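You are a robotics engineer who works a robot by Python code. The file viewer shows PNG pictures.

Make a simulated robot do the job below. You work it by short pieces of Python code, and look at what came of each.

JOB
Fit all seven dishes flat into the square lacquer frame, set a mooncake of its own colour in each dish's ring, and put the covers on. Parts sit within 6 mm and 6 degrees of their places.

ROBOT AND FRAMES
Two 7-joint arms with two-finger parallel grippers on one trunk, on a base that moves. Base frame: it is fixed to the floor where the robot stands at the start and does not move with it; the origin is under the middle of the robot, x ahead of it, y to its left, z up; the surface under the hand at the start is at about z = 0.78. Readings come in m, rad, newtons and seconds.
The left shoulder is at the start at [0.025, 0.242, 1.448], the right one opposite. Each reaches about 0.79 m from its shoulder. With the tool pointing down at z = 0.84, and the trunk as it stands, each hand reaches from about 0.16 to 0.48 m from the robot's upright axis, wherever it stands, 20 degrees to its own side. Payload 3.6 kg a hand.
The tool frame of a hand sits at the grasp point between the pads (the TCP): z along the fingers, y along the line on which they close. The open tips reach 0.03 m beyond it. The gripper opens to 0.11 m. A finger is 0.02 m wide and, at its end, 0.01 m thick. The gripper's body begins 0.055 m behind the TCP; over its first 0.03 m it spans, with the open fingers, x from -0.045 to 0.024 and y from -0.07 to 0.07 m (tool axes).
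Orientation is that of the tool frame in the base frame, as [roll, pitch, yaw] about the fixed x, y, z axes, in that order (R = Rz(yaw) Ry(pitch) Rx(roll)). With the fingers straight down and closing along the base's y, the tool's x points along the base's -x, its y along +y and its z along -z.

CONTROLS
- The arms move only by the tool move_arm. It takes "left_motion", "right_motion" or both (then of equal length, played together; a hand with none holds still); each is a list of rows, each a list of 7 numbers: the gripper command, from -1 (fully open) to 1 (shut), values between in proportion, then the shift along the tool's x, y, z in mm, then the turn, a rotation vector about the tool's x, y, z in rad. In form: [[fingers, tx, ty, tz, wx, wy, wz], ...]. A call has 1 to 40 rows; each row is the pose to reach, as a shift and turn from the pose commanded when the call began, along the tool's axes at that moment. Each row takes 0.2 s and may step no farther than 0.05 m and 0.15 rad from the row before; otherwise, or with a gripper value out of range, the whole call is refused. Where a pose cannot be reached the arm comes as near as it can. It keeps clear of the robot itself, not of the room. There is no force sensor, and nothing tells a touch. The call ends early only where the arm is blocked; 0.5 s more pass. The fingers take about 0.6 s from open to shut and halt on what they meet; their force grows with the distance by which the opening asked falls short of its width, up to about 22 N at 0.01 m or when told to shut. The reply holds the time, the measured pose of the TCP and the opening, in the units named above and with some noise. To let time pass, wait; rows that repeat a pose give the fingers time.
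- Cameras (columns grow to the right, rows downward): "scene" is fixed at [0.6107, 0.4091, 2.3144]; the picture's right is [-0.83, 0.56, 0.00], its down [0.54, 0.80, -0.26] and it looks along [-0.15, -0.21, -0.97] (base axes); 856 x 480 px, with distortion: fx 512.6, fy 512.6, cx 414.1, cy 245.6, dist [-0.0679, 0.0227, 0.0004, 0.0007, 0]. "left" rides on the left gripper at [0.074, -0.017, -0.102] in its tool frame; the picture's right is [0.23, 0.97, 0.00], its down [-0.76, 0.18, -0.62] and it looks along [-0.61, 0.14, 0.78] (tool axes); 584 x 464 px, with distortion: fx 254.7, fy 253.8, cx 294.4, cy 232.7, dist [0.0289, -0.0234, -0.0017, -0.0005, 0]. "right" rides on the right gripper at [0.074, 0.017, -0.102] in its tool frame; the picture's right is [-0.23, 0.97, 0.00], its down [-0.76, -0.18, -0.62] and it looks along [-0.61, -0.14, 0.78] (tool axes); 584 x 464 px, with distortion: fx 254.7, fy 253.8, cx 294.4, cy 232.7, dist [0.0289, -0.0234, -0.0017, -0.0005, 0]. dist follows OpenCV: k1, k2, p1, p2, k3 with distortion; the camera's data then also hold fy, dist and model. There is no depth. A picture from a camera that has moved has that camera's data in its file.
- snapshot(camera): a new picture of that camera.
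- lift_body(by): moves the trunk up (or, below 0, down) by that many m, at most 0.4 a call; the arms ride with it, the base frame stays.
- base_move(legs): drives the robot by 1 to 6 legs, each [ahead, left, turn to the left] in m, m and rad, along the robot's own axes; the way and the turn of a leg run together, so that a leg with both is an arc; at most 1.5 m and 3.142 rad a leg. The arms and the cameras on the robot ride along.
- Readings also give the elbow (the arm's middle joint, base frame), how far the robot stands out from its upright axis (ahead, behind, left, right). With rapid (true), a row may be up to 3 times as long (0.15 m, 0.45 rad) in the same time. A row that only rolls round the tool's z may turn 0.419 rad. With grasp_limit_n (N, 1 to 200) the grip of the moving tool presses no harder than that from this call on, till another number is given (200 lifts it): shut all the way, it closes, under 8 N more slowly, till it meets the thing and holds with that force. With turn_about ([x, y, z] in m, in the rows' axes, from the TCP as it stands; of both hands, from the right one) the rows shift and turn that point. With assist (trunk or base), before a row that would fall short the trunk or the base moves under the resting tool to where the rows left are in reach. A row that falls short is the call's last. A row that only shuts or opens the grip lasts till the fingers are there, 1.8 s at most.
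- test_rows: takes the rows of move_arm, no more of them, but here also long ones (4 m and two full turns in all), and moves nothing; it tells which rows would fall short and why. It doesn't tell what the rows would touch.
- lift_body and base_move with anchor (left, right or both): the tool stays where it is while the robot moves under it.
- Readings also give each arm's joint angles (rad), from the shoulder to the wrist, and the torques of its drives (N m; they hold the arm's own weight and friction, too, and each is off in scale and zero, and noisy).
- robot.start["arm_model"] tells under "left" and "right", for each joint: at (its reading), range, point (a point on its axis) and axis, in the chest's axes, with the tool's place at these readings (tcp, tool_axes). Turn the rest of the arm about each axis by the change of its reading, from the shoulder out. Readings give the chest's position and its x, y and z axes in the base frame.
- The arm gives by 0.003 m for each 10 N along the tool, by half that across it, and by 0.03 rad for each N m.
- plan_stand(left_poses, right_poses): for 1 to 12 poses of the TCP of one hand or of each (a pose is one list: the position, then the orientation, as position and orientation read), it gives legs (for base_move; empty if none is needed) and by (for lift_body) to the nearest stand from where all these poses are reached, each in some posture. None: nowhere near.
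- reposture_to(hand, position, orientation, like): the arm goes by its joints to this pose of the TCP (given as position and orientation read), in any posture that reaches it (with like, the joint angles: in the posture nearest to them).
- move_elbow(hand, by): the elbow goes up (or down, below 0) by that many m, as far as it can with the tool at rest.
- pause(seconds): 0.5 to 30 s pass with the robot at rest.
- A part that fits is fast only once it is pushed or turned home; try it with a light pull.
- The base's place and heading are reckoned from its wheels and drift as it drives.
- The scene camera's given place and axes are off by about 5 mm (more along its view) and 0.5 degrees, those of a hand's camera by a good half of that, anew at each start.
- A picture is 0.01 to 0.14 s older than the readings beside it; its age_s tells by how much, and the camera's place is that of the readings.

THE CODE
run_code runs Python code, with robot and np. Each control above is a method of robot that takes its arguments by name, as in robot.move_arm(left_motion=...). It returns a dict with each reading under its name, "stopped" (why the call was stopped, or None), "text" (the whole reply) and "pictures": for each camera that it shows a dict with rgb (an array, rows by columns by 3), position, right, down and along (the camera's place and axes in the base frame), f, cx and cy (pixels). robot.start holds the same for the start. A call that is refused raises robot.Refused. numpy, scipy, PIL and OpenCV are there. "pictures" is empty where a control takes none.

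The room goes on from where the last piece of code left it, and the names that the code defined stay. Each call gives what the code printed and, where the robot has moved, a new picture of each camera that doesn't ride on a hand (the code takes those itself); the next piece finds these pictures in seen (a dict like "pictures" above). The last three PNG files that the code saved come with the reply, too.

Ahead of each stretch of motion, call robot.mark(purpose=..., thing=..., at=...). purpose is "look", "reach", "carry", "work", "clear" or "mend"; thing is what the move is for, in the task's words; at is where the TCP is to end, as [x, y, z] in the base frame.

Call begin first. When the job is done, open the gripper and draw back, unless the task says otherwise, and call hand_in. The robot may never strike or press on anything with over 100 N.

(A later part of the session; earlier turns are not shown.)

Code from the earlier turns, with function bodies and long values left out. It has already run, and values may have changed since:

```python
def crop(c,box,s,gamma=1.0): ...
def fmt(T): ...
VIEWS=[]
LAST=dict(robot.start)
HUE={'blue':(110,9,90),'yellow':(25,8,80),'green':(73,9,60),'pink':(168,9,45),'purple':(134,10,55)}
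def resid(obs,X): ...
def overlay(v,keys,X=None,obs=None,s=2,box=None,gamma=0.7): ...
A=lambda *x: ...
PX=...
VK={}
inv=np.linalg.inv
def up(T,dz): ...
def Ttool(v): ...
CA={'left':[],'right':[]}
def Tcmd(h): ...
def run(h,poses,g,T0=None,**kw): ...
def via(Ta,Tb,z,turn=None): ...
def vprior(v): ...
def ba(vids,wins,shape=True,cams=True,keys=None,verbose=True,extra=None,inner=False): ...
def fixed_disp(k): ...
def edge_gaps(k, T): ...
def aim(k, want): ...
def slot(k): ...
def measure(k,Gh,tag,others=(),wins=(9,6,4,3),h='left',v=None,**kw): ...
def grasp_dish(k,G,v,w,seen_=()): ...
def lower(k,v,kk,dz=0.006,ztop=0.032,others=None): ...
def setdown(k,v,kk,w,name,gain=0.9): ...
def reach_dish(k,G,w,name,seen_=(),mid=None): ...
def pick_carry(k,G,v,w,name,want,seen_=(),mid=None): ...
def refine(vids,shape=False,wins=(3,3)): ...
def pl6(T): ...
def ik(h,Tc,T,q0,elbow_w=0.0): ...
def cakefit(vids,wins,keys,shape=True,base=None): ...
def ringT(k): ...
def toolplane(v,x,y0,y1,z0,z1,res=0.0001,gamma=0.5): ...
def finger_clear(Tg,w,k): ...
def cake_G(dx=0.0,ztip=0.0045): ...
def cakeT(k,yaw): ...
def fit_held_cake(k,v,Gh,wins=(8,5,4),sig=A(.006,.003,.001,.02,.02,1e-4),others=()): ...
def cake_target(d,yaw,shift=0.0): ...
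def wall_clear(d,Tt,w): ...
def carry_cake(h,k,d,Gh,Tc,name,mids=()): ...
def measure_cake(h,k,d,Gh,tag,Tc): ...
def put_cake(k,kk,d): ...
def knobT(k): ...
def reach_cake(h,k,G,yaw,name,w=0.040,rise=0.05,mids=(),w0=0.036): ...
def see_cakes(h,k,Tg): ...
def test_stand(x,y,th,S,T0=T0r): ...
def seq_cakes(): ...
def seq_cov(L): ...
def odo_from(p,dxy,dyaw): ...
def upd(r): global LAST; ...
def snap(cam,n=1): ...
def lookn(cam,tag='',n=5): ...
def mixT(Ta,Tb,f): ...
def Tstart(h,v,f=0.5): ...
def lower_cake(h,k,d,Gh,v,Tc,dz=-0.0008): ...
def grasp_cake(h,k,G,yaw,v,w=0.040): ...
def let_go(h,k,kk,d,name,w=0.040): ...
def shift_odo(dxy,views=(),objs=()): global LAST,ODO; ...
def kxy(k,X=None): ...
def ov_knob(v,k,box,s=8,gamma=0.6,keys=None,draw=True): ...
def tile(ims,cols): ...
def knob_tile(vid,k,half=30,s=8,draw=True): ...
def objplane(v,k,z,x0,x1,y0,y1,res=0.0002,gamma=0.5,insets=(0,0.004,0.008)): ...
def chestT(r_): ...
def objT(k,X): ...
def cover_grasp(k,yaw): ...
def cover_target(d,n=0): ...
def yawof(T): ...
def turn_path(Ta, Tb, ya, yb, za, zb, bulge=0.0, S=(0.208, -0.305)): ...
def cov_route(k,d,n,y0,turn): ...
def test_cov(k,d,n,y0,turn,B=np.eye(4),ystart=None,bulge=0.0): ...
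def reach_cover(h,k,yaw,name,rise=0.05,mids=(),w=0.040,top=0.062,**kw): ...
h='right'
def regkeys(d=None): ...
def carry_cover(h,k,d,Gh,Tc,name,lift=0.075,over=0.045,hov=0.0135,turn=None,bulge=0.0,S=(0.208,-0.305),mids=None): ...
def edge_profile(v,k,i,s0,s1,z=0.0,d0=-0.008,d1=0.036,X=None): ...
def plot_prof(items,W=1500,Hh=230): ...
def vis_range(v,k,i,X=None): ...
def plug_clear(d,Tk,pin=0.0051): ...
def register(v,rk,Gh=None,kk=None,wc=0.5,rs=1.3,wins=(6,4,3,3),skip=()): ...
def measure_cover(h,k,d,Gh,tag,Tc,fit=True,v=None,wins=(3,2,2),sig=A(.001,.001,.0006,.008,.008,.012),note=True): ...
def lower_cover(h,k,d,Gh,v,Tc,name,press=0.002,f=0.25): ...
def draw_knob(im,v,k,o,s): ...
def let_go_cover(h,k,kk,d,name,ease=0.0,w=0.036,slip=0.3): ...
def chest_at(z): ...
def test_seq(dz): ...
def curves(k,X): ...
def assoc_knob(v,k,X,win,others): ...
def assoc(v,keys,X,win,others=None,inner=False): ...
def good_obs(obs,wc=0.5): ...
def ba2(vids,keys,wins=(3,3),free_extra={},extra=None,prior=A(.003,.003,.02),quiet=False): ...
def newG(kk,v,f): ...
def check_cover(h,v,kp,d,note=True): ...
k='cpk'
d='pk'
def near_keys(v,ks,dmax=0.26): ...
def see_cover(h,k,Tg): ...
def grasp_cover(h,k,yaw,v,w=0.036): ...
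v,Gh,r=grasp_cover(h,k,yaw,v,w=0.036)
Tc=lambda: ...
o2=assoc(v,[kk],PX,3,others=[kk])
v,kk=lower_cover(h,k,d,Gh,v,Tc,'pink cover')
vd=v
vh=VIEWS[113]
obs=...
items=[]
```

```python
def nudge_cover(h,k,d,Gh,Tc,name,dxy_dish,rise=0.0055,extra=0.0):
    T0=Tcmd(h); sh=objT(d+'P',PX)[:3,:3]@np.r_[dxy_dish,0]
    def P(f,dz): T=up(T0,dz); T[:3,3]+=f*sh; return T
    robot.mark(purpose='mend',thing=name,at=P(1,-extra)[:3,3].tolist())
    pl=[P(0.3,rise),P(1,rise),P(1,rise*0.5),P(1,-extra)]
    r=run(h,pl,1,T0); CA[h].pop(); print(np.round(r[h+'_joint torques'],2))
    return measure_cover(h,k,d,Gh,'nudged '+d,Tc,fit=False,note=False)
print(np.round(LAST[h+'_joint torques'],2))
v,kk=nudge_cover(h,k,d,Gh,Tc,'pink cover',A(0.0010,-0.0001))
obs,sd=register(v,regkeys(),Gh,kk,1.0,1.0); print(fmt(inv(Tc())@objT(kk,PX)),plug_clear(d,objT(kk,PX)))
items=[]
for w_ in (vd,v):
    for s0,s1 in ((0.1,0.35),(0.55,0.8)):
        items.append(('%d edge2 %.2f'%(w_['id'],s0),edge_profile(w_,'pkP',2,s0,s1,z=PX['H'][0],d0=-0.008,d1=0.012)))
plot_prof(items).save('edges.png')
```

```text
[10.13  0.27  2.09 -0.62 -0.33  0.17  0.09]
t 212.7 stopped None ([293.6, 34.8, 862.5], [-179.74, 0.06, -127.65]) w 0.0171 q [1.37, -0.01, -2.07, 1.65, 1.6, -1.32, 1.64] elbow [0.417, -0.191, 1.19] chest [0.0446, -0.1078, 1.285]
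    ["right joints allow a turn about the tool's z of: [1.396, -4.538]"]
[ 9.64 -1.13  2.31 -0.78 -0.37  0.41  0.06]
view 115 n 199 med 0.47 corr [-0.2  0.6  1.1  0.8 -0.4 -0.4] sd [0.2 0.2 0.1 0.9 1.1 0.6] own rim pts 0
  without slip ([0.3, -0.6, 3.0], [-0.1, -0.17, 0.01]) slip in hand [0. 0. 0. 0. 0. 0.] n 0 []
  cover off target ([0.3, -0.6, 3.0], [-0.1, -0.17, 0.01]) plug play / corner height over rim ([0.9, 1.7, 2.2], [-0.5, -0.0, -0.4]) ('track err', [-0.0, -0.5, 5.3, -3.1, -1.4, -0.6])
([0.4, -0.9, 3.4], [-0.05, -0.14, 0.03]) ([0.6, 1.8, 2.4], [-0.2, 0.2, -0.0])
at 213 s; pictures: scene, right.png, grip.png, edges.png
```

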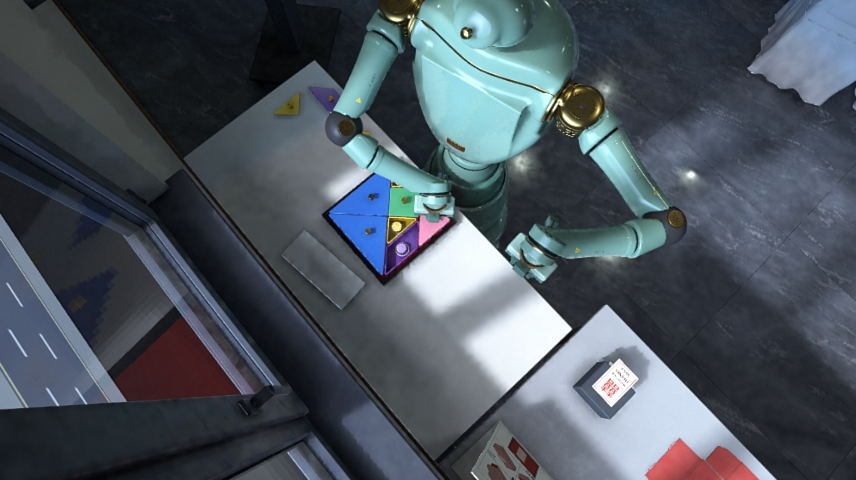

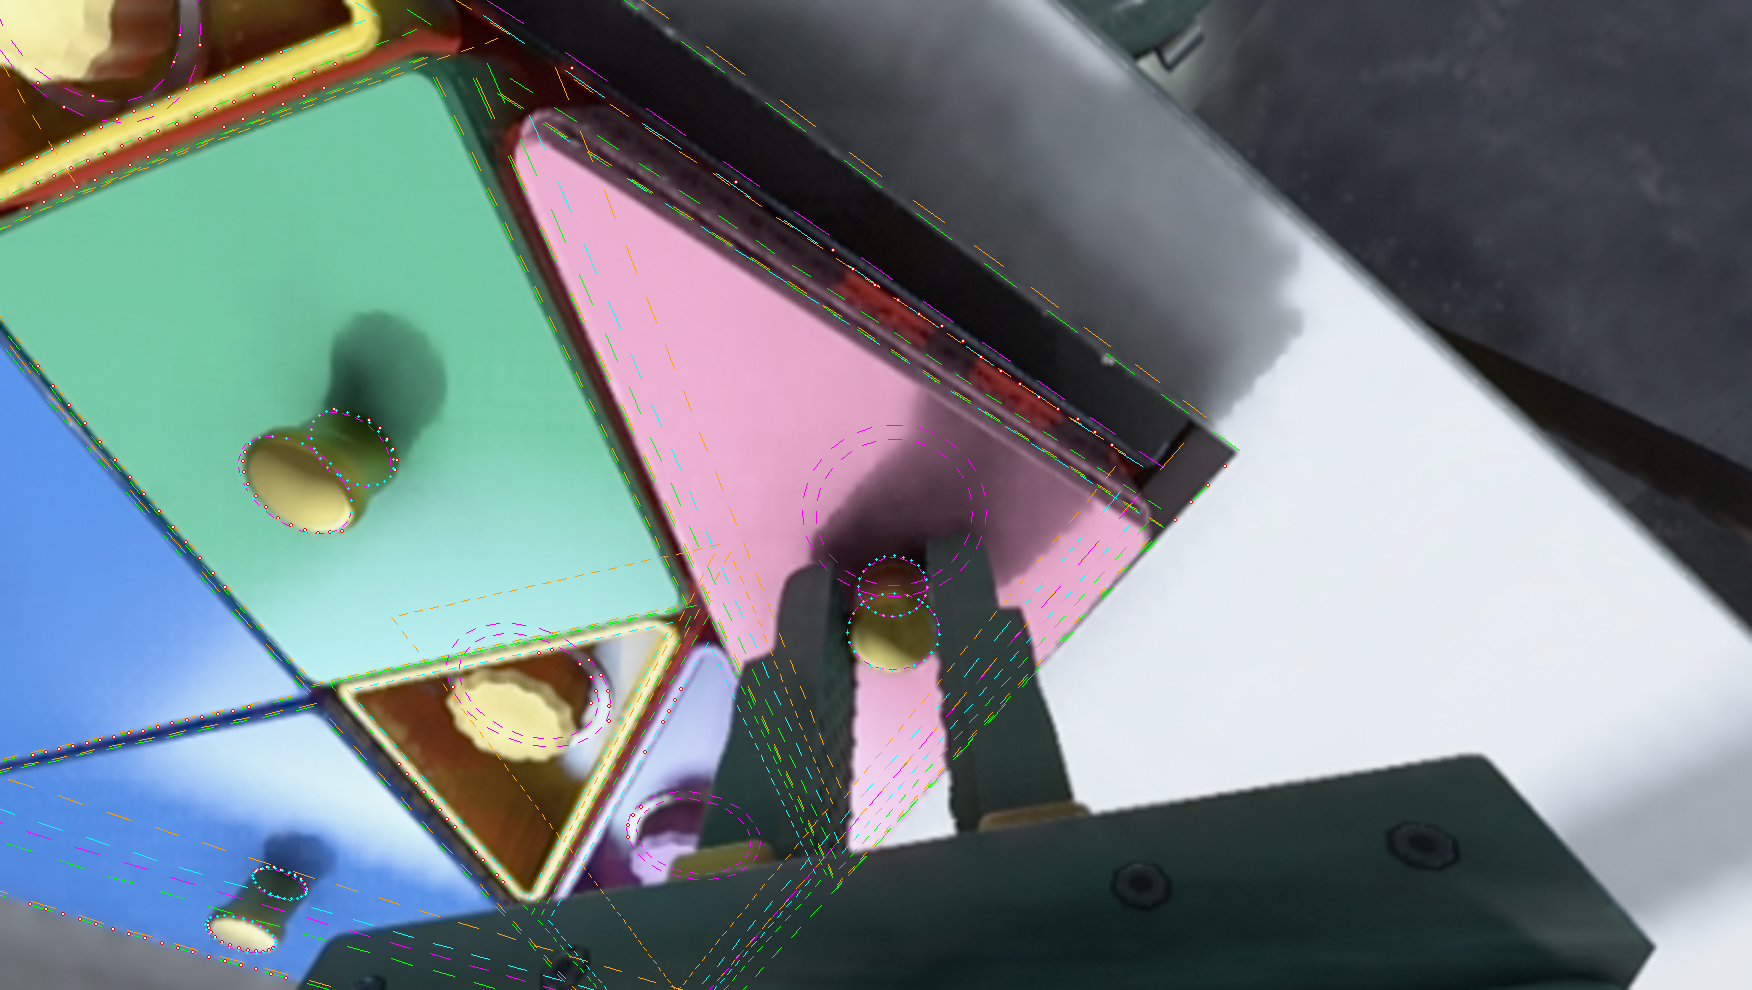

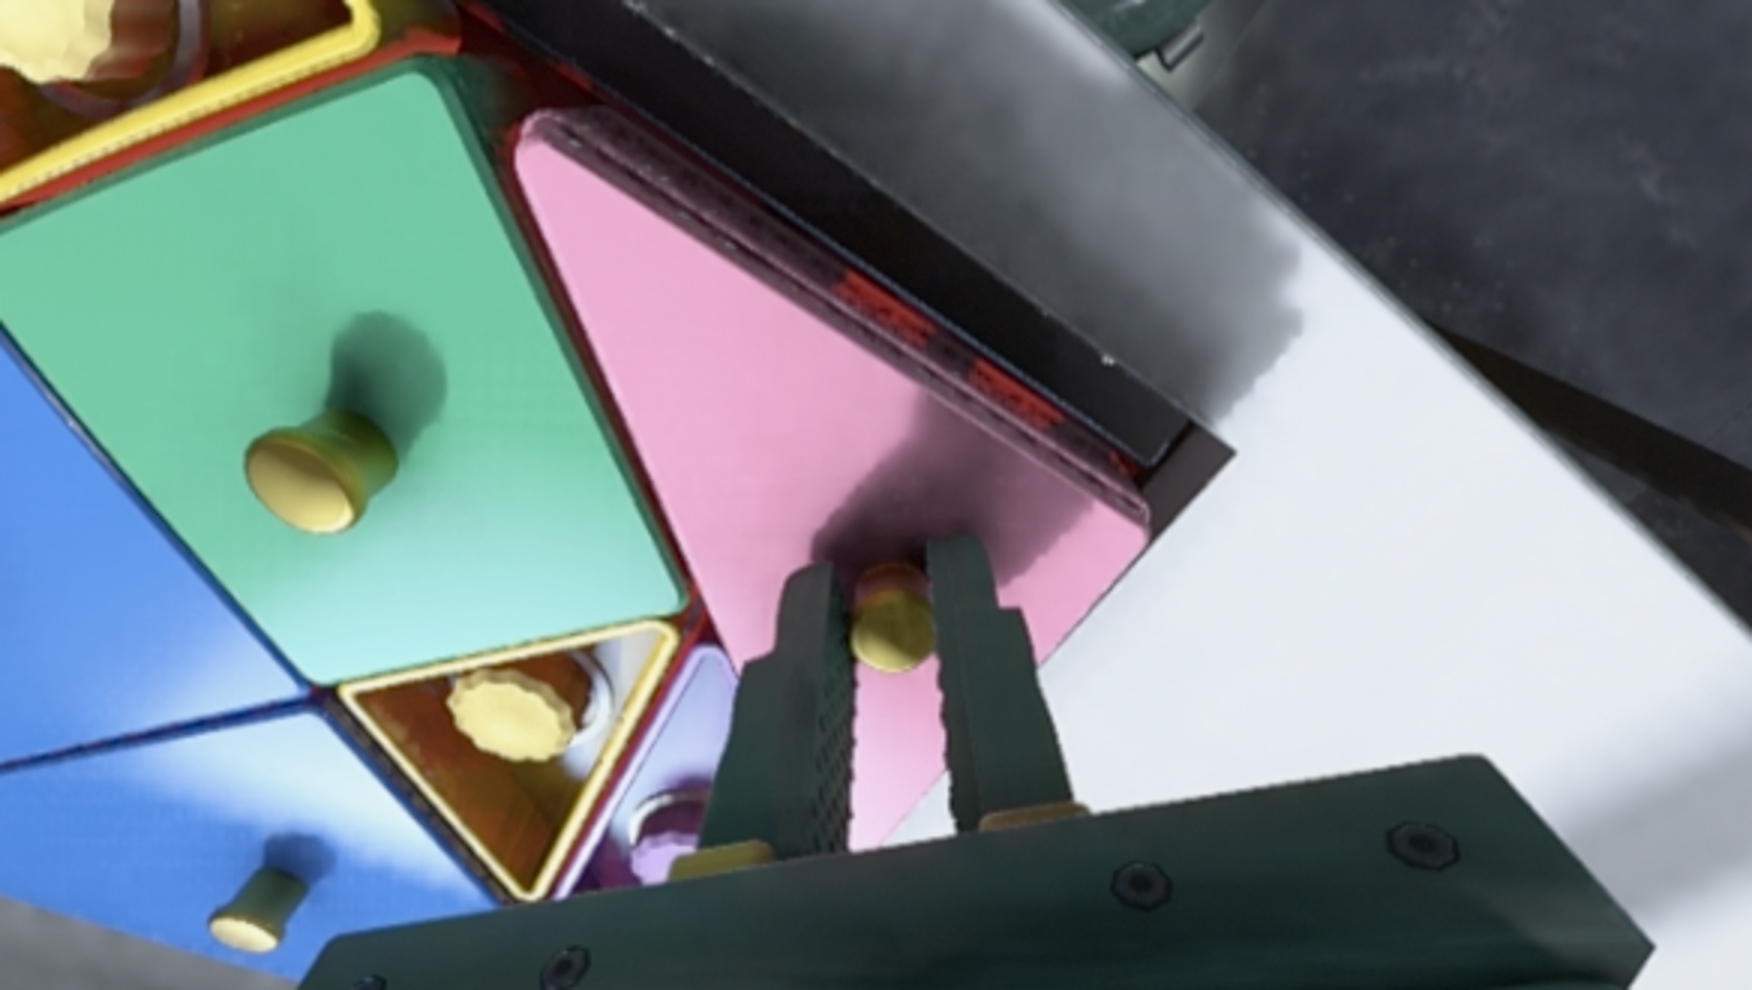

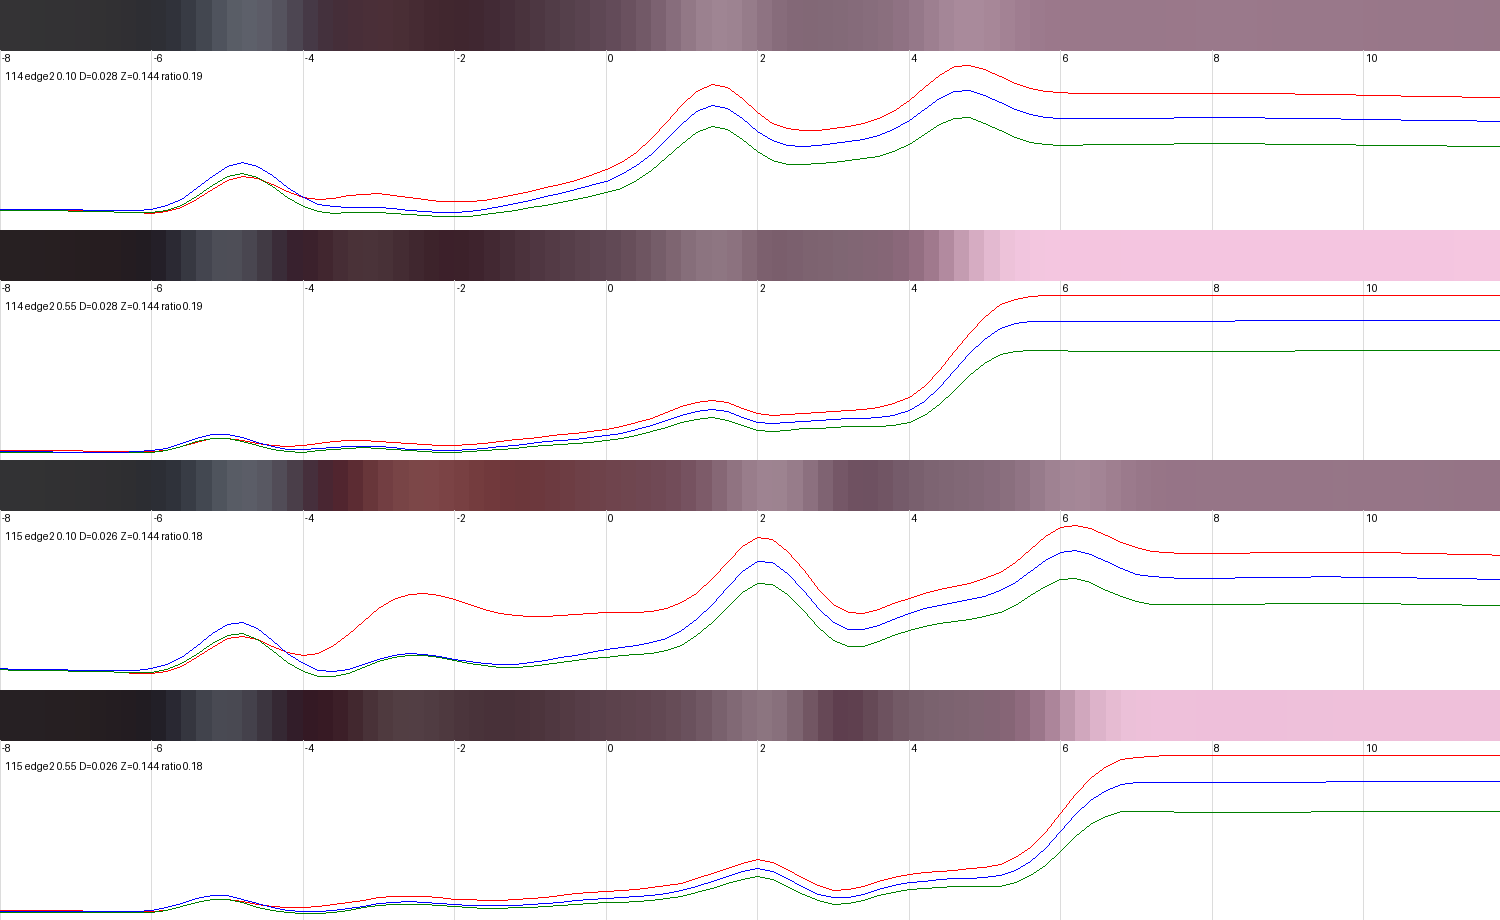

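```python
import inspect
crop(VIEWS[115],(0,0,584,464),3,0.7).save('a.png')
crop(VIEWS[114],(0,0,584,464),3,0.7).save('b.png')
crop(VIEWS[113],(0,0,584,464),3,0.7).save('c.png')
```

```text
at 213 s; pictures: a.png, b.png, c.png
```

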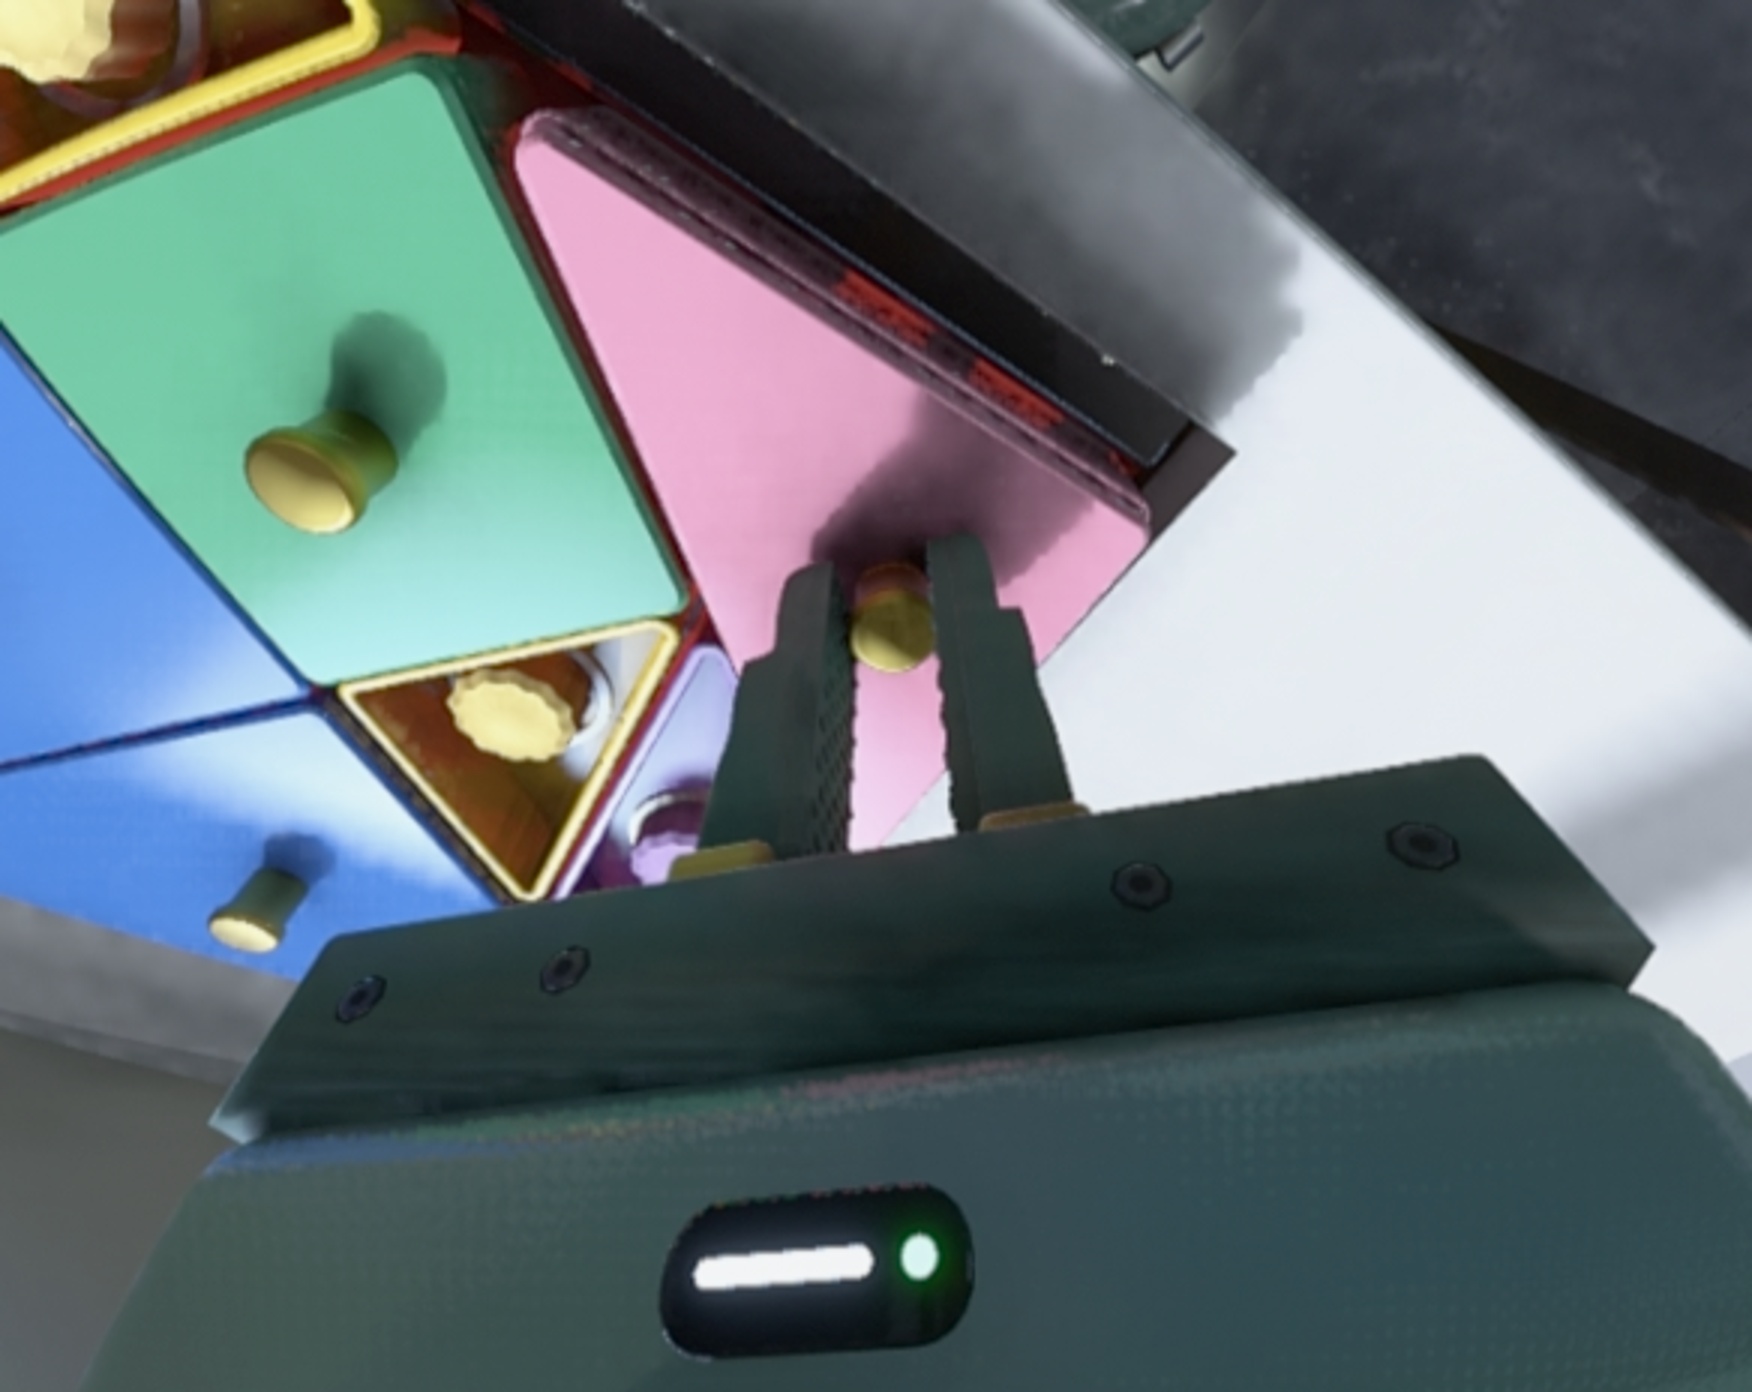

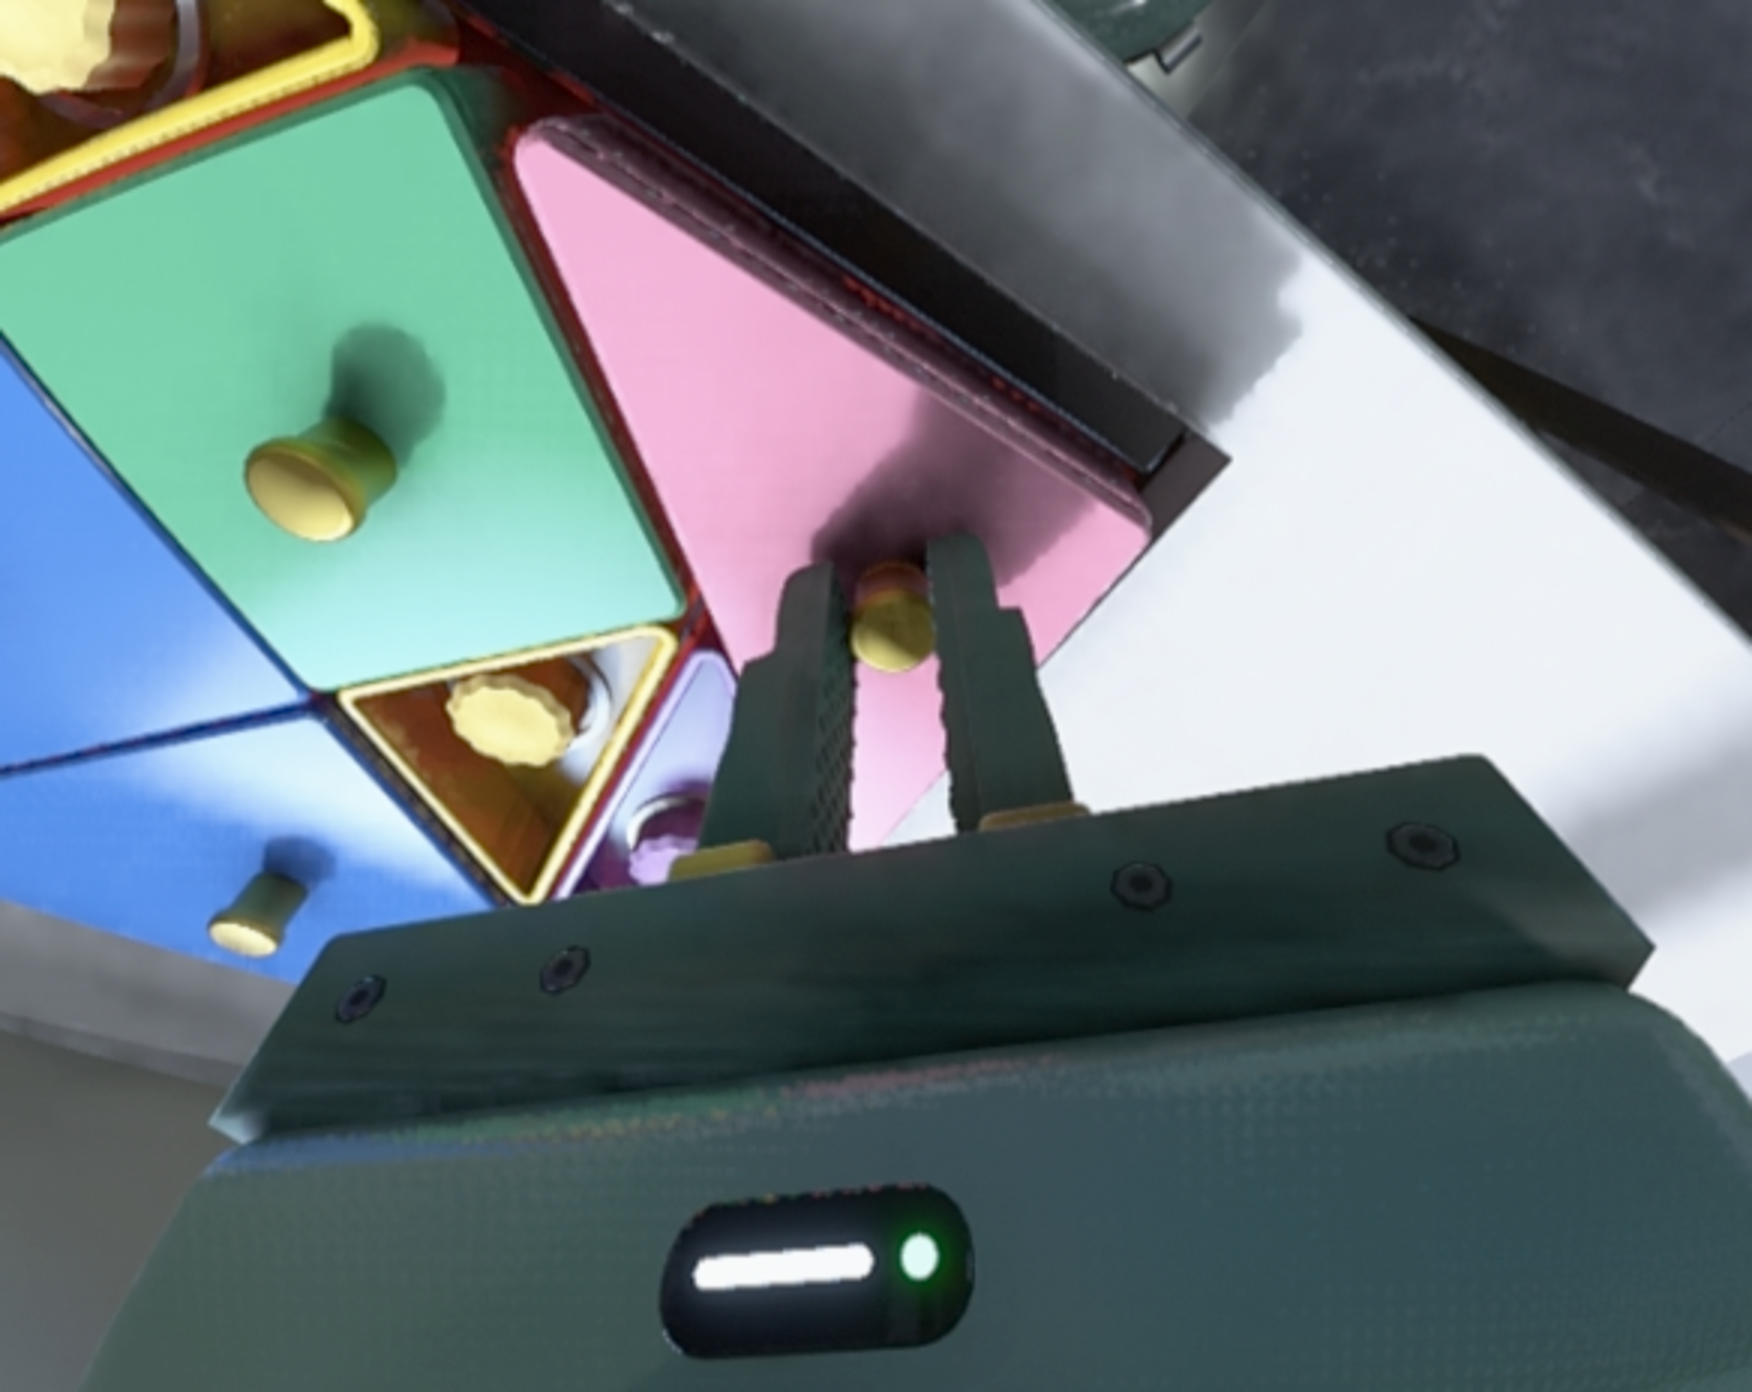

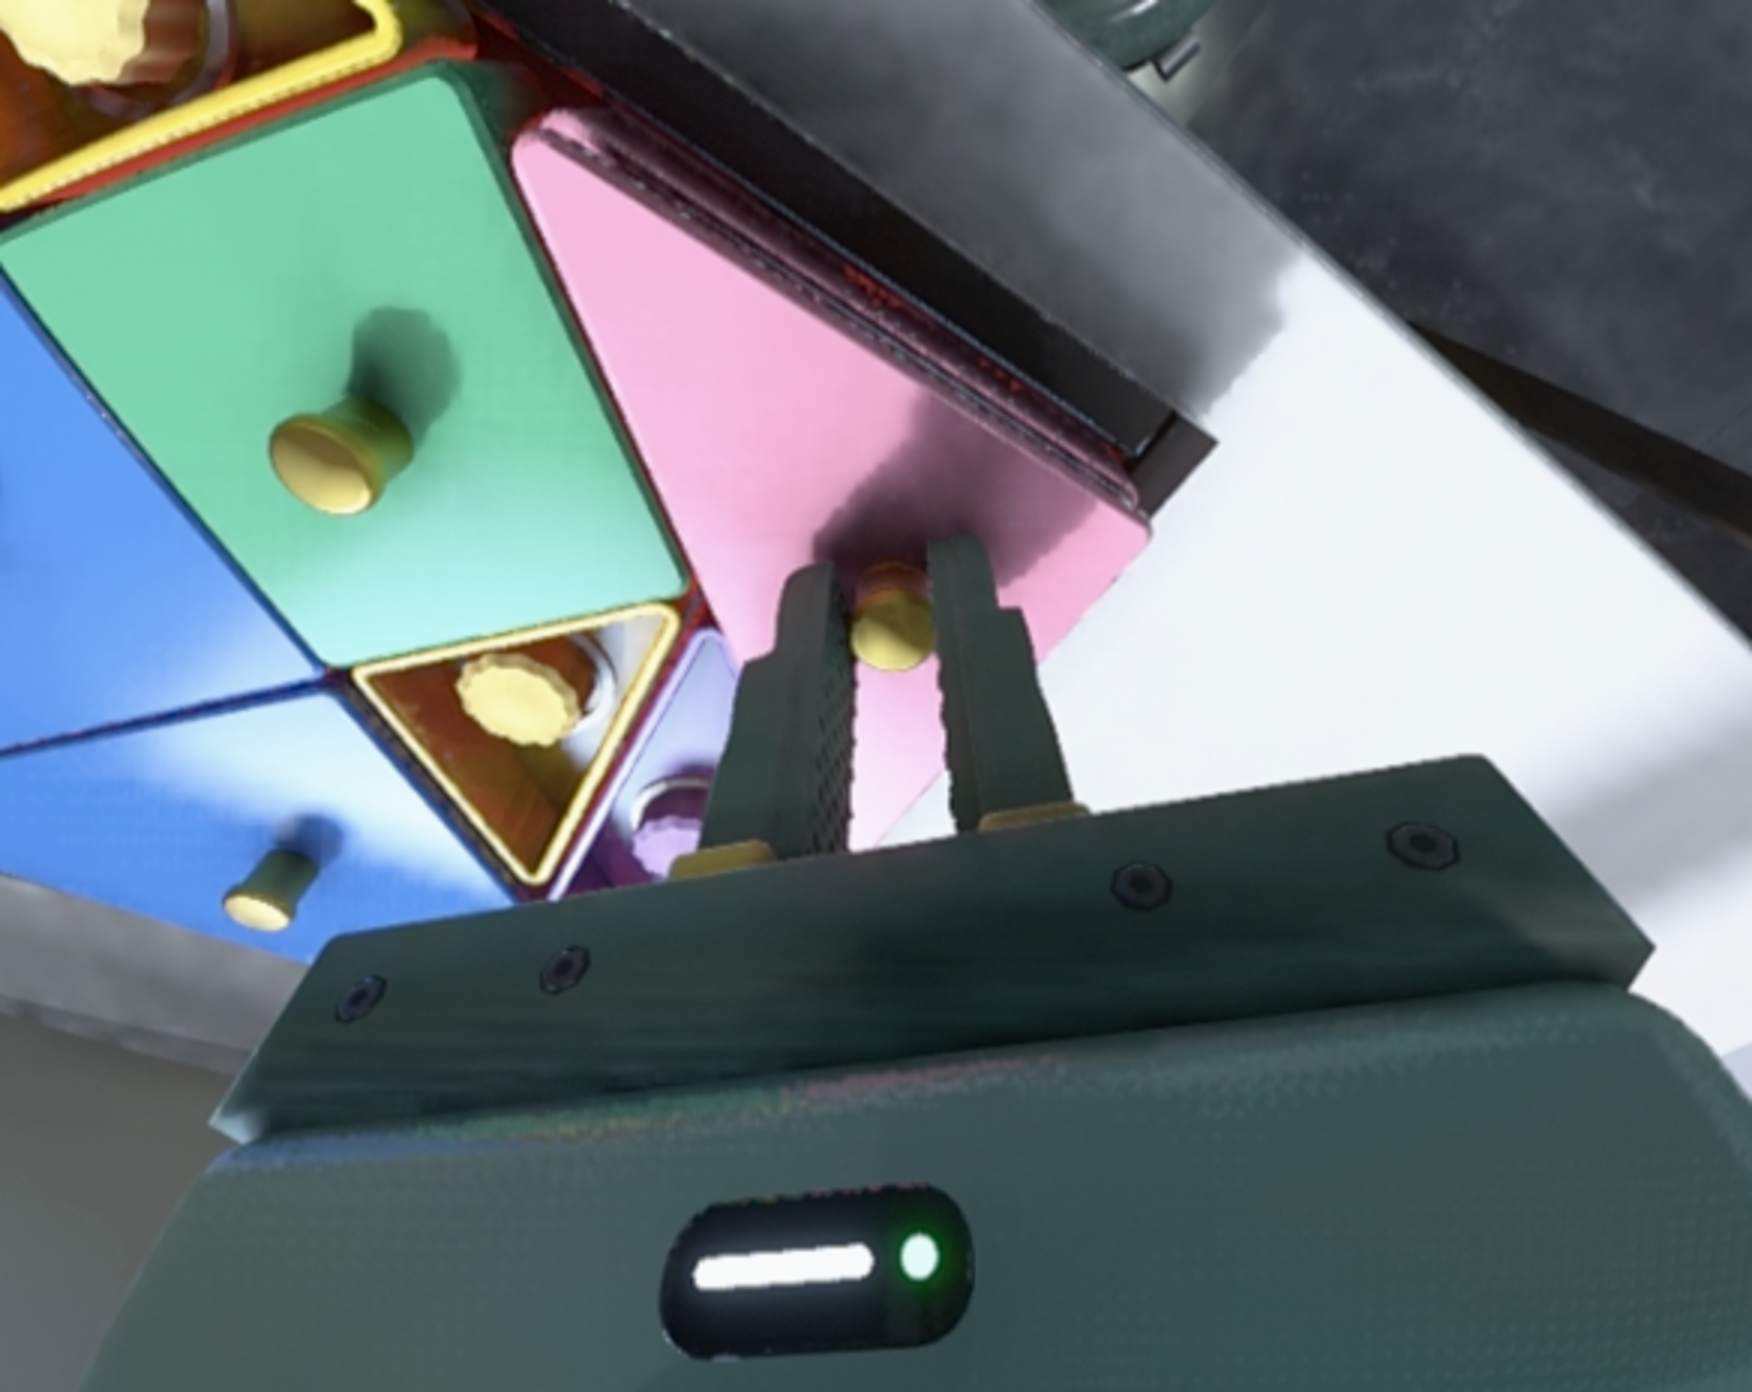

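```python
for w in VIEWS[90:]:
    if w['cam']=='right':
        print(w['id'],w.get('tag'),[k_ for k_ in w.keys() if k_ not in('rgb','_g','_h')] if w['id']==115 else '')
        T1=Ttool(w); x=PX['view%d'%w['id']]
        try:
            Tr=w['T']
        except: Tr=None
        print('    ',fmt(T1),(x*1000).round(1), None if Tr is None else fmt(Tr))
vl=lookn('left','left look at pink')
crop(vl,(0,0,584,464),3,0.7).save('a.png')
```

```text
90 hover kpurple 
     ([677.4, 20.6, 850.2], [179.84, 0.0, -119.96]) [-0.6  0.   0.1  0.   0.   0. ] None
91 grip kpurple 
     ([674.8, 19.1, 823.2], [179.84, 0.25, -120.26]) [0.3 0.1 0.3 0.  0.  0. ] None
92 hover ring pu 
     ([420.3, 54.2, 862.2], [179.98, -0.16, -95.23]) [-0.  -1.6  1.3 -0.7 -1.1 -0.8] None
93 down pu 
     ([423.2, 52.2, 828.6], [179.93, 0.21, -95.24]) [ 0.1 -1.3  0.6  1.4  1.  -0.5] None
94 released kpurple 
     ([423.7, 53.0, 829.3], [179.94, 0.21, -95.29]) [ 0.3 -0.6  0.3  0.   0.   0. ] None
95 hover cgr 
     ([744.3, -487.8, 845.7], [-179.94, 0.38, -125.29]) [ 1.6 -0.5  3.3 -4.4 -1.3  3.1] None
96 grip cgr 
     ([742.7, -487.7, 823.0], [179.83, 0.13, -125.32]) [ 1.8 -1.3  1.9 -0.6 -1.2  4.1] None
97 hover dish gr 
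     ([337.5, -60.4, 873.3], [179.62, 0.09, -78.62]) [-1.7 -0.6 -0.4 -2.   3.4  0.9] None
98 down gr 
     ([336.4, -59.4, 860.9], [179.64, 0.03, -78.62]) [-1.5 -2.   0.7  0.5  1.9  1.8] None
99 released cgr 
     ([336.2, -60.1, 860.4], [179.58, 0.09, -78.62]) [-1.6 -1.2  0.1  0.1  3.3  0.4] None
100 hover cbB 
     ([611.3, -494.3, 849.3], [179.95, 0.09, -84.2]) [-1.1  1.2  3.  -0.8  1.  -1.1] None
101 grip cbB 
     ([609.6, -497.4, 822.3], [179.9, 0.17, -84.69]) [-3.3 -1.   1.3 -3.3  3.1  1. ] None
102 hover dish b2 
     ([482.1, -40.1, 870.0], [-179.84, 0.22, -83.48]) [-0.5 -1.3 -0.6 -1.7  0.3 -0.1] None
103 down b2 
     ([482.5, -40.2, 860.5], [179.98, 0.3, -82.86]) [-2.3 -1.1  0.1  1.4 -0.3 -4.4] None
104 released cbB 
     ([482.9, -39.9, 858.7], [179.87, 0.4, -82.89]) [-0.9  0.8  0.7 -1.4  1.5 -4. ] None
105 after lift 
     ([483.8, -40.6, 1046.4], [179.65, 0.37, -82.99]) [-1.3 -1.4  2.   0.3  1.5  0.6] None
106 hover cbA 
     ([462.1, -374.6, 850.1], [179.87, 0.08, -82.64]) [-0.5 -1.   1.1 -3.1 -0.2 -0.2] None
107 grip cbA 
     ([458.2, -373.9, 822.6], [-179.57, -0.01, -82.71]) [ 1.  -0.9  2.4 -1.2 -2.7  2.7] None
108 hover dish b1 
     ([413.5, -128.7, 872.5], [-179.36, -0.13, 8.14]) [ 1.  -1.1 -0.4 -0.9 -0.4 -1.5] None
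109 down b1 
     ([414.4, -127.5, 860.7], [-179.38, -0.12, 8.06]) [ 0.6 -1.9 -0.2 -1.6 -0.4 -1.5] None
110 released cbA 
     ([415.7, -127.5, 857.2], [-179.72, 0.28, 8.09]) [ 0.9 -2.7 -0.2 -0.6 -1.4 -1.5] None
111 hover cpk 
     ([647.0, -272.7, 848.8], [179.81, -0.19, -20.79]) [-1.5 -2.3  3.3  0.  -0.   0. ] None
112 grip cpk 
     ([649.2, -275.8, 822.1], [-179.81, -0.23, -20.74]) [-1.9 -1.8  3.1 -0.1 -0.1 -0. ] None
113 hover dish pk 
     ([294.6, 34.3, 870.7], [-179.7, -0.62, -127.81]) [-1.6  0.6 -0.4  2.1  1.1  0.1] None
114 down pk 
     ([294.0, 32.7, 862.9], [-179.82, -0.1, -127.72]) [-1.1  0.6  0.6  0.9  0.8  1.3] None
115 nudged pk ['position', 'right', 'down', 'along', 'f', 'cx', 'cy', 'fy', 'dist', 'model', 'age_s', 'odo', 'cam', 'tag', 'r', 'id', 'inner', '_C', 'VS']
     ([295.2, 33.2, 863.2], [-179.76, -0.09, -127.71]) [-0.6  1.   0.9  1.5  0.5 -0.2] None
at 213 s; pictures: a.png
```

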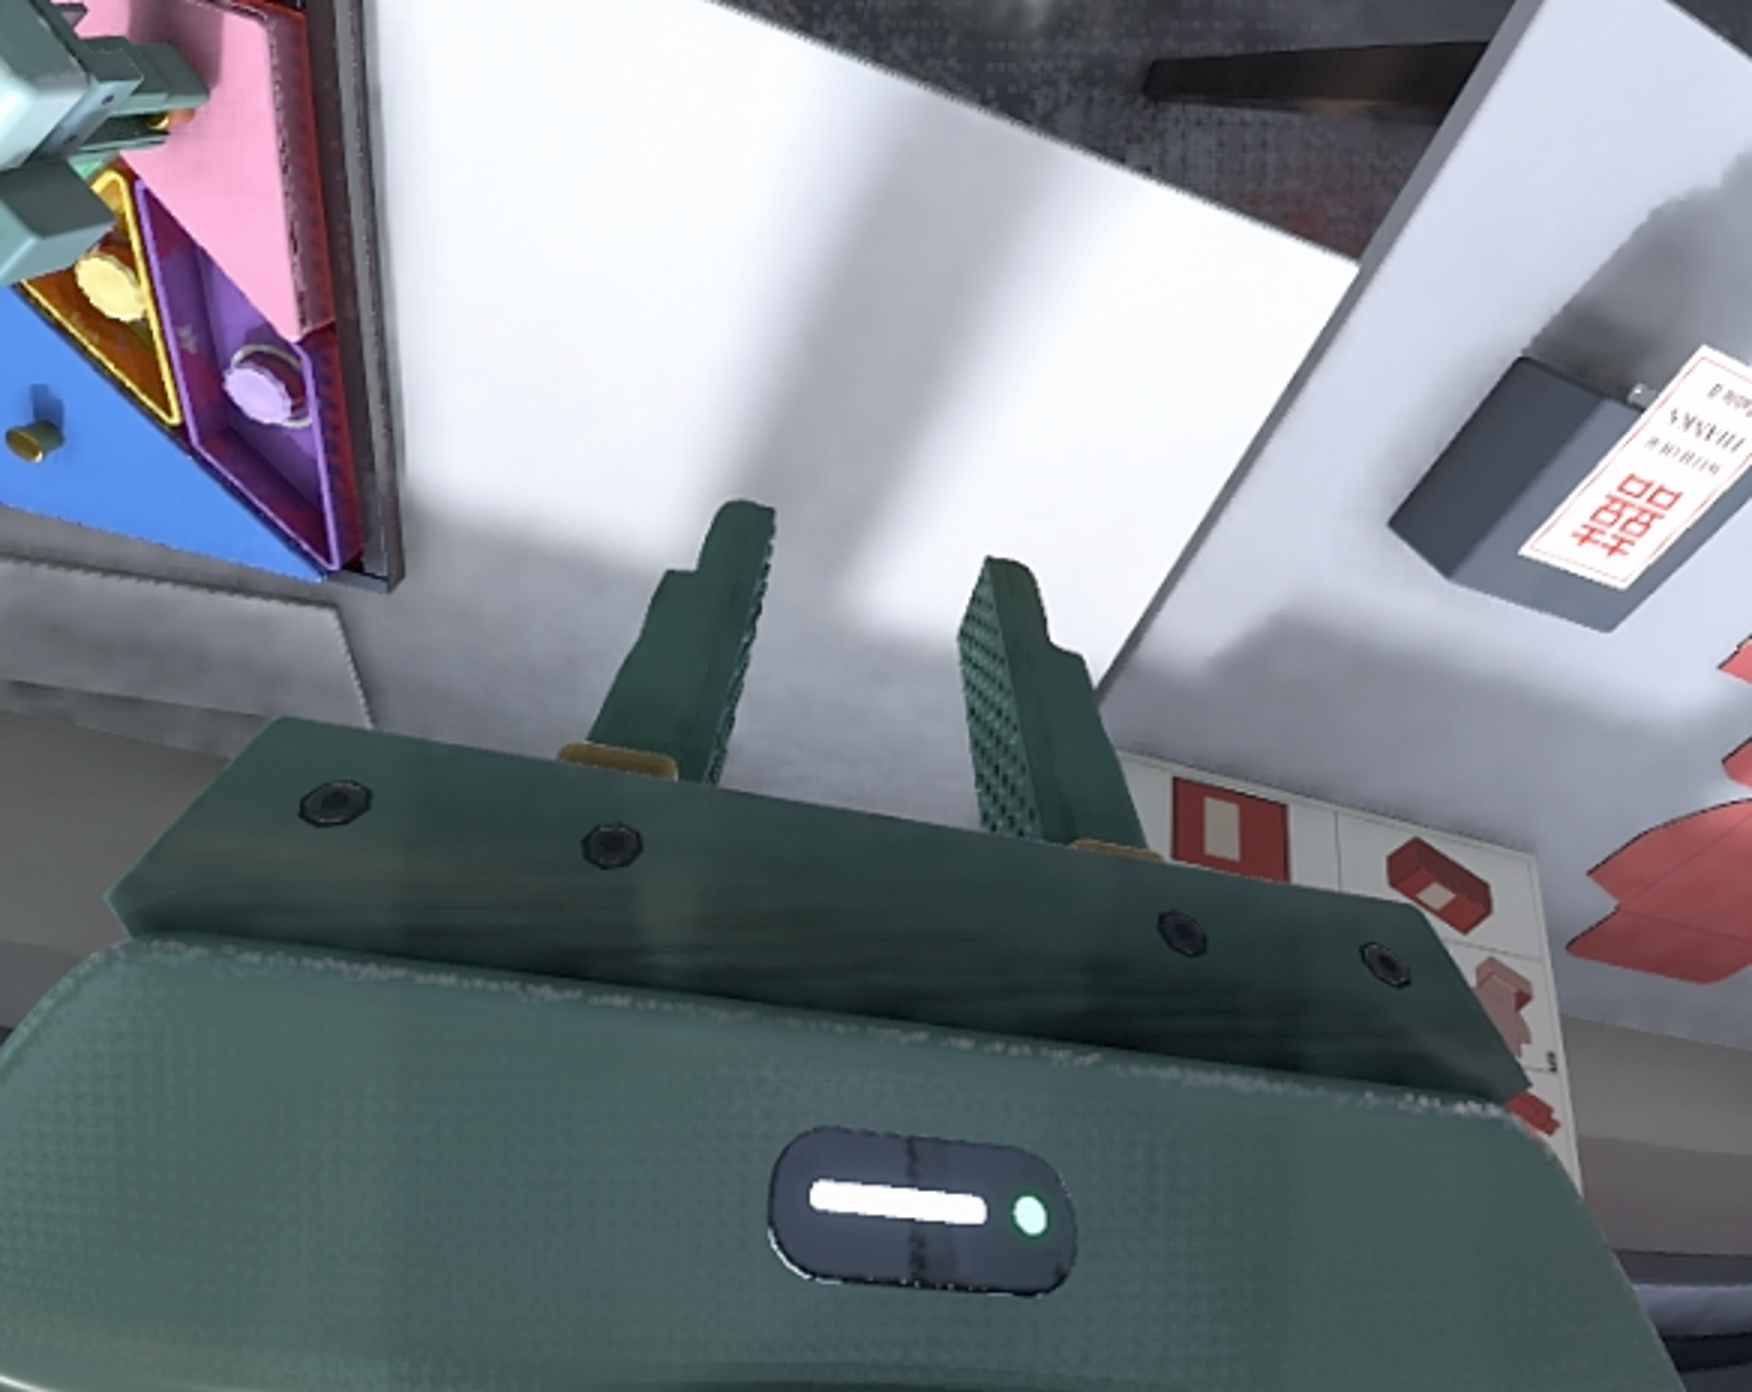

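```python
vl=lookn('left','left look at pink 2',n=16)
print(vl['id'], {k_:np.round(PX[k_],4) for k_ in PX if not k_.startswith('view') and '_h' not in k_})
rk=regkeys(); print(rk); VK[vl['id']]=rk+[kk]
crop(vl,(20,0,150,130),12,0.6).save('a.png')
overlay(vl,rk+[kk],s=8,box=(0,0,160,210),gamma=0.6).save('b.png')
```

```text
117 {'cam_left': array([ 0.0026,  0.0007, -0.002 , -0.0041, -0.0001, -0.0093]), 'cam_right': array([-0.001 , -0.0017, -0.0012,  0.0037, -0.003 ,  0.0038]), 'cam_scene': array([-0.0077,  0.0033,  0.0004,  0.0019,  0.0012, -0.0026]), 'z0': array([0.7797]), 'a': array([0.0667]), 'g': array([0.0007]), 't': array([0.0029]), 'H': array([0.0291]), 'rz': array([0.0053]), 'ro': array([0.0215]), 'ri': array([0.0183]), 'Wo': array([0.1501]), 'Wi': array([0.1362]), 'fh': array([0.0217]), 'fb': array([0.012]), 'gc': array([0.0013]), 'ch': array([0.0078]), 'plug': array([0.0067]), 'F': array([ 0.4029, -0.0491, -1.4409]), 'b1': array([ 0.3573,  0.2494, -1.3959]), 'b2': array([0.4911, 0.4376, 1.7064]), 'pk': array([0.5741, 0.2308, 0.9108]), 'y1': array([ 0.2367,  0.3392, -1.5176]), 'y2': array([0.3075, 0.4799, 3.0534]), 'gr': array([ 0.2525,  0.1863, -1.3966]), 'pu': array([ 0.6593,  0.4006, -1.3869]), 'cbA': array([ 0.4478, -0.3755, -1.4485]), 'cbB': array([ 0.62  , -0.4959,  1.6731]), 'cpk': array([ 0.6515, -0.2686,  2.7873]), 'cgr': array([ 0.7414, -0.4891, -1.4648]), 'cyA': array([ 0.331 , -0.3372,  1.5817]), 'cyB': array([ 0.4581, -0.57  ,  0.1915]), 'cpu': array([ 0.3339, -0.5077, -1.4933]), 'grip': array([ 0.0096,  0.0305,  0.0556,  0.0234, -0.0633,  0.0457,  0.0251]), 'b1_0': array([ 0.3785,  0.2846, -1.4382]), 'b1_g': array([ 0.3589,  0.2517, -1.3938]), 'fc': array([0.0027]), 'b1P': array([ 0.4158, -0.1379,  0.1363]), '_b2': array([0., 0., 0., 0., 0., 0.]),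 'b2_g': array([0.4922, 0.4366, 1.7026]), 'b2P': array([ 0.4933, -0.0376,  1.6994]), 'y1_g': array([ 0.2371,  0.341 , -1.5135]), 'y1P': array([ 0.2997, -0.1331, -1.4399]), 'gr_g': array([ 0.2537,  0.1855, -1.4022]), 'grP': array([ 0.3357, -0.061 , -0.6494]), 'y2_g': array([0.307 , 0.4795, 3.0577]), 'y2P': array([ 0.397 , -0.0064, -3.0076]), 'pk_g': array([0.5737, 0.2297, 0.9183]), 'pkP': array([0.3007, 0.0292, 0.9199]), 'pu_g': array([ 0.6584,  0.4012, -1.3856]), 'puP': array([ 0.4231,  0.0547, -3.0115]), 'kh': array([0.0146]), 'kr': array([0.0156]), 'tz': array([0.0089]), 'df': array([0.0035]), 'kpink': array([0.2942, 0.0341, 0.    ]), 'kblueA': array([ 0.416 , -0.1271,  0.    ]), 'kblueB': array([ 0.4819, -0.0383,  0.    ]), 'kyelA': array([ 0.3973, -0.0106,  0.    ]), 'kgreen': array([ 0.335 , -0.0603,  0.    ]), 'kyelB': array([ 0.3031, -0.1319,  0.    ]), 'kpurple': array([0.4231, 0.0539, 0.    ]), 'pd': array([0.0034]), 'cgrP': array([ 0.3371, -0.0603, -0.648 ]), 'cgrP_f99': array([ 0.0001, -0.0002,  0.0026,  0.0034, -0.0072, -0.0033]), 'cbBP': array([ 0.4937, -0.0378,  1.7041]), 'ktr': array([0.0085]), 'ktz': array([0.0252]), 'kbr': array([0.0069]), 'kbz': array([0.0087]), 'cgr_0': array([ 0.7424, -0.4883, -1.4667]), 'cbB_0': array([ 0.6209, -0.4956,  1.6721]), 'cbAP': array([ 0.4164, -0.1378,  0.1373])}
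['F', 'y1P', 'y2P', 'pkP', 'puP', 'cgrP', 'cbBP', 'cbAP']
at 213 s; pictures: a.png, b.png
```

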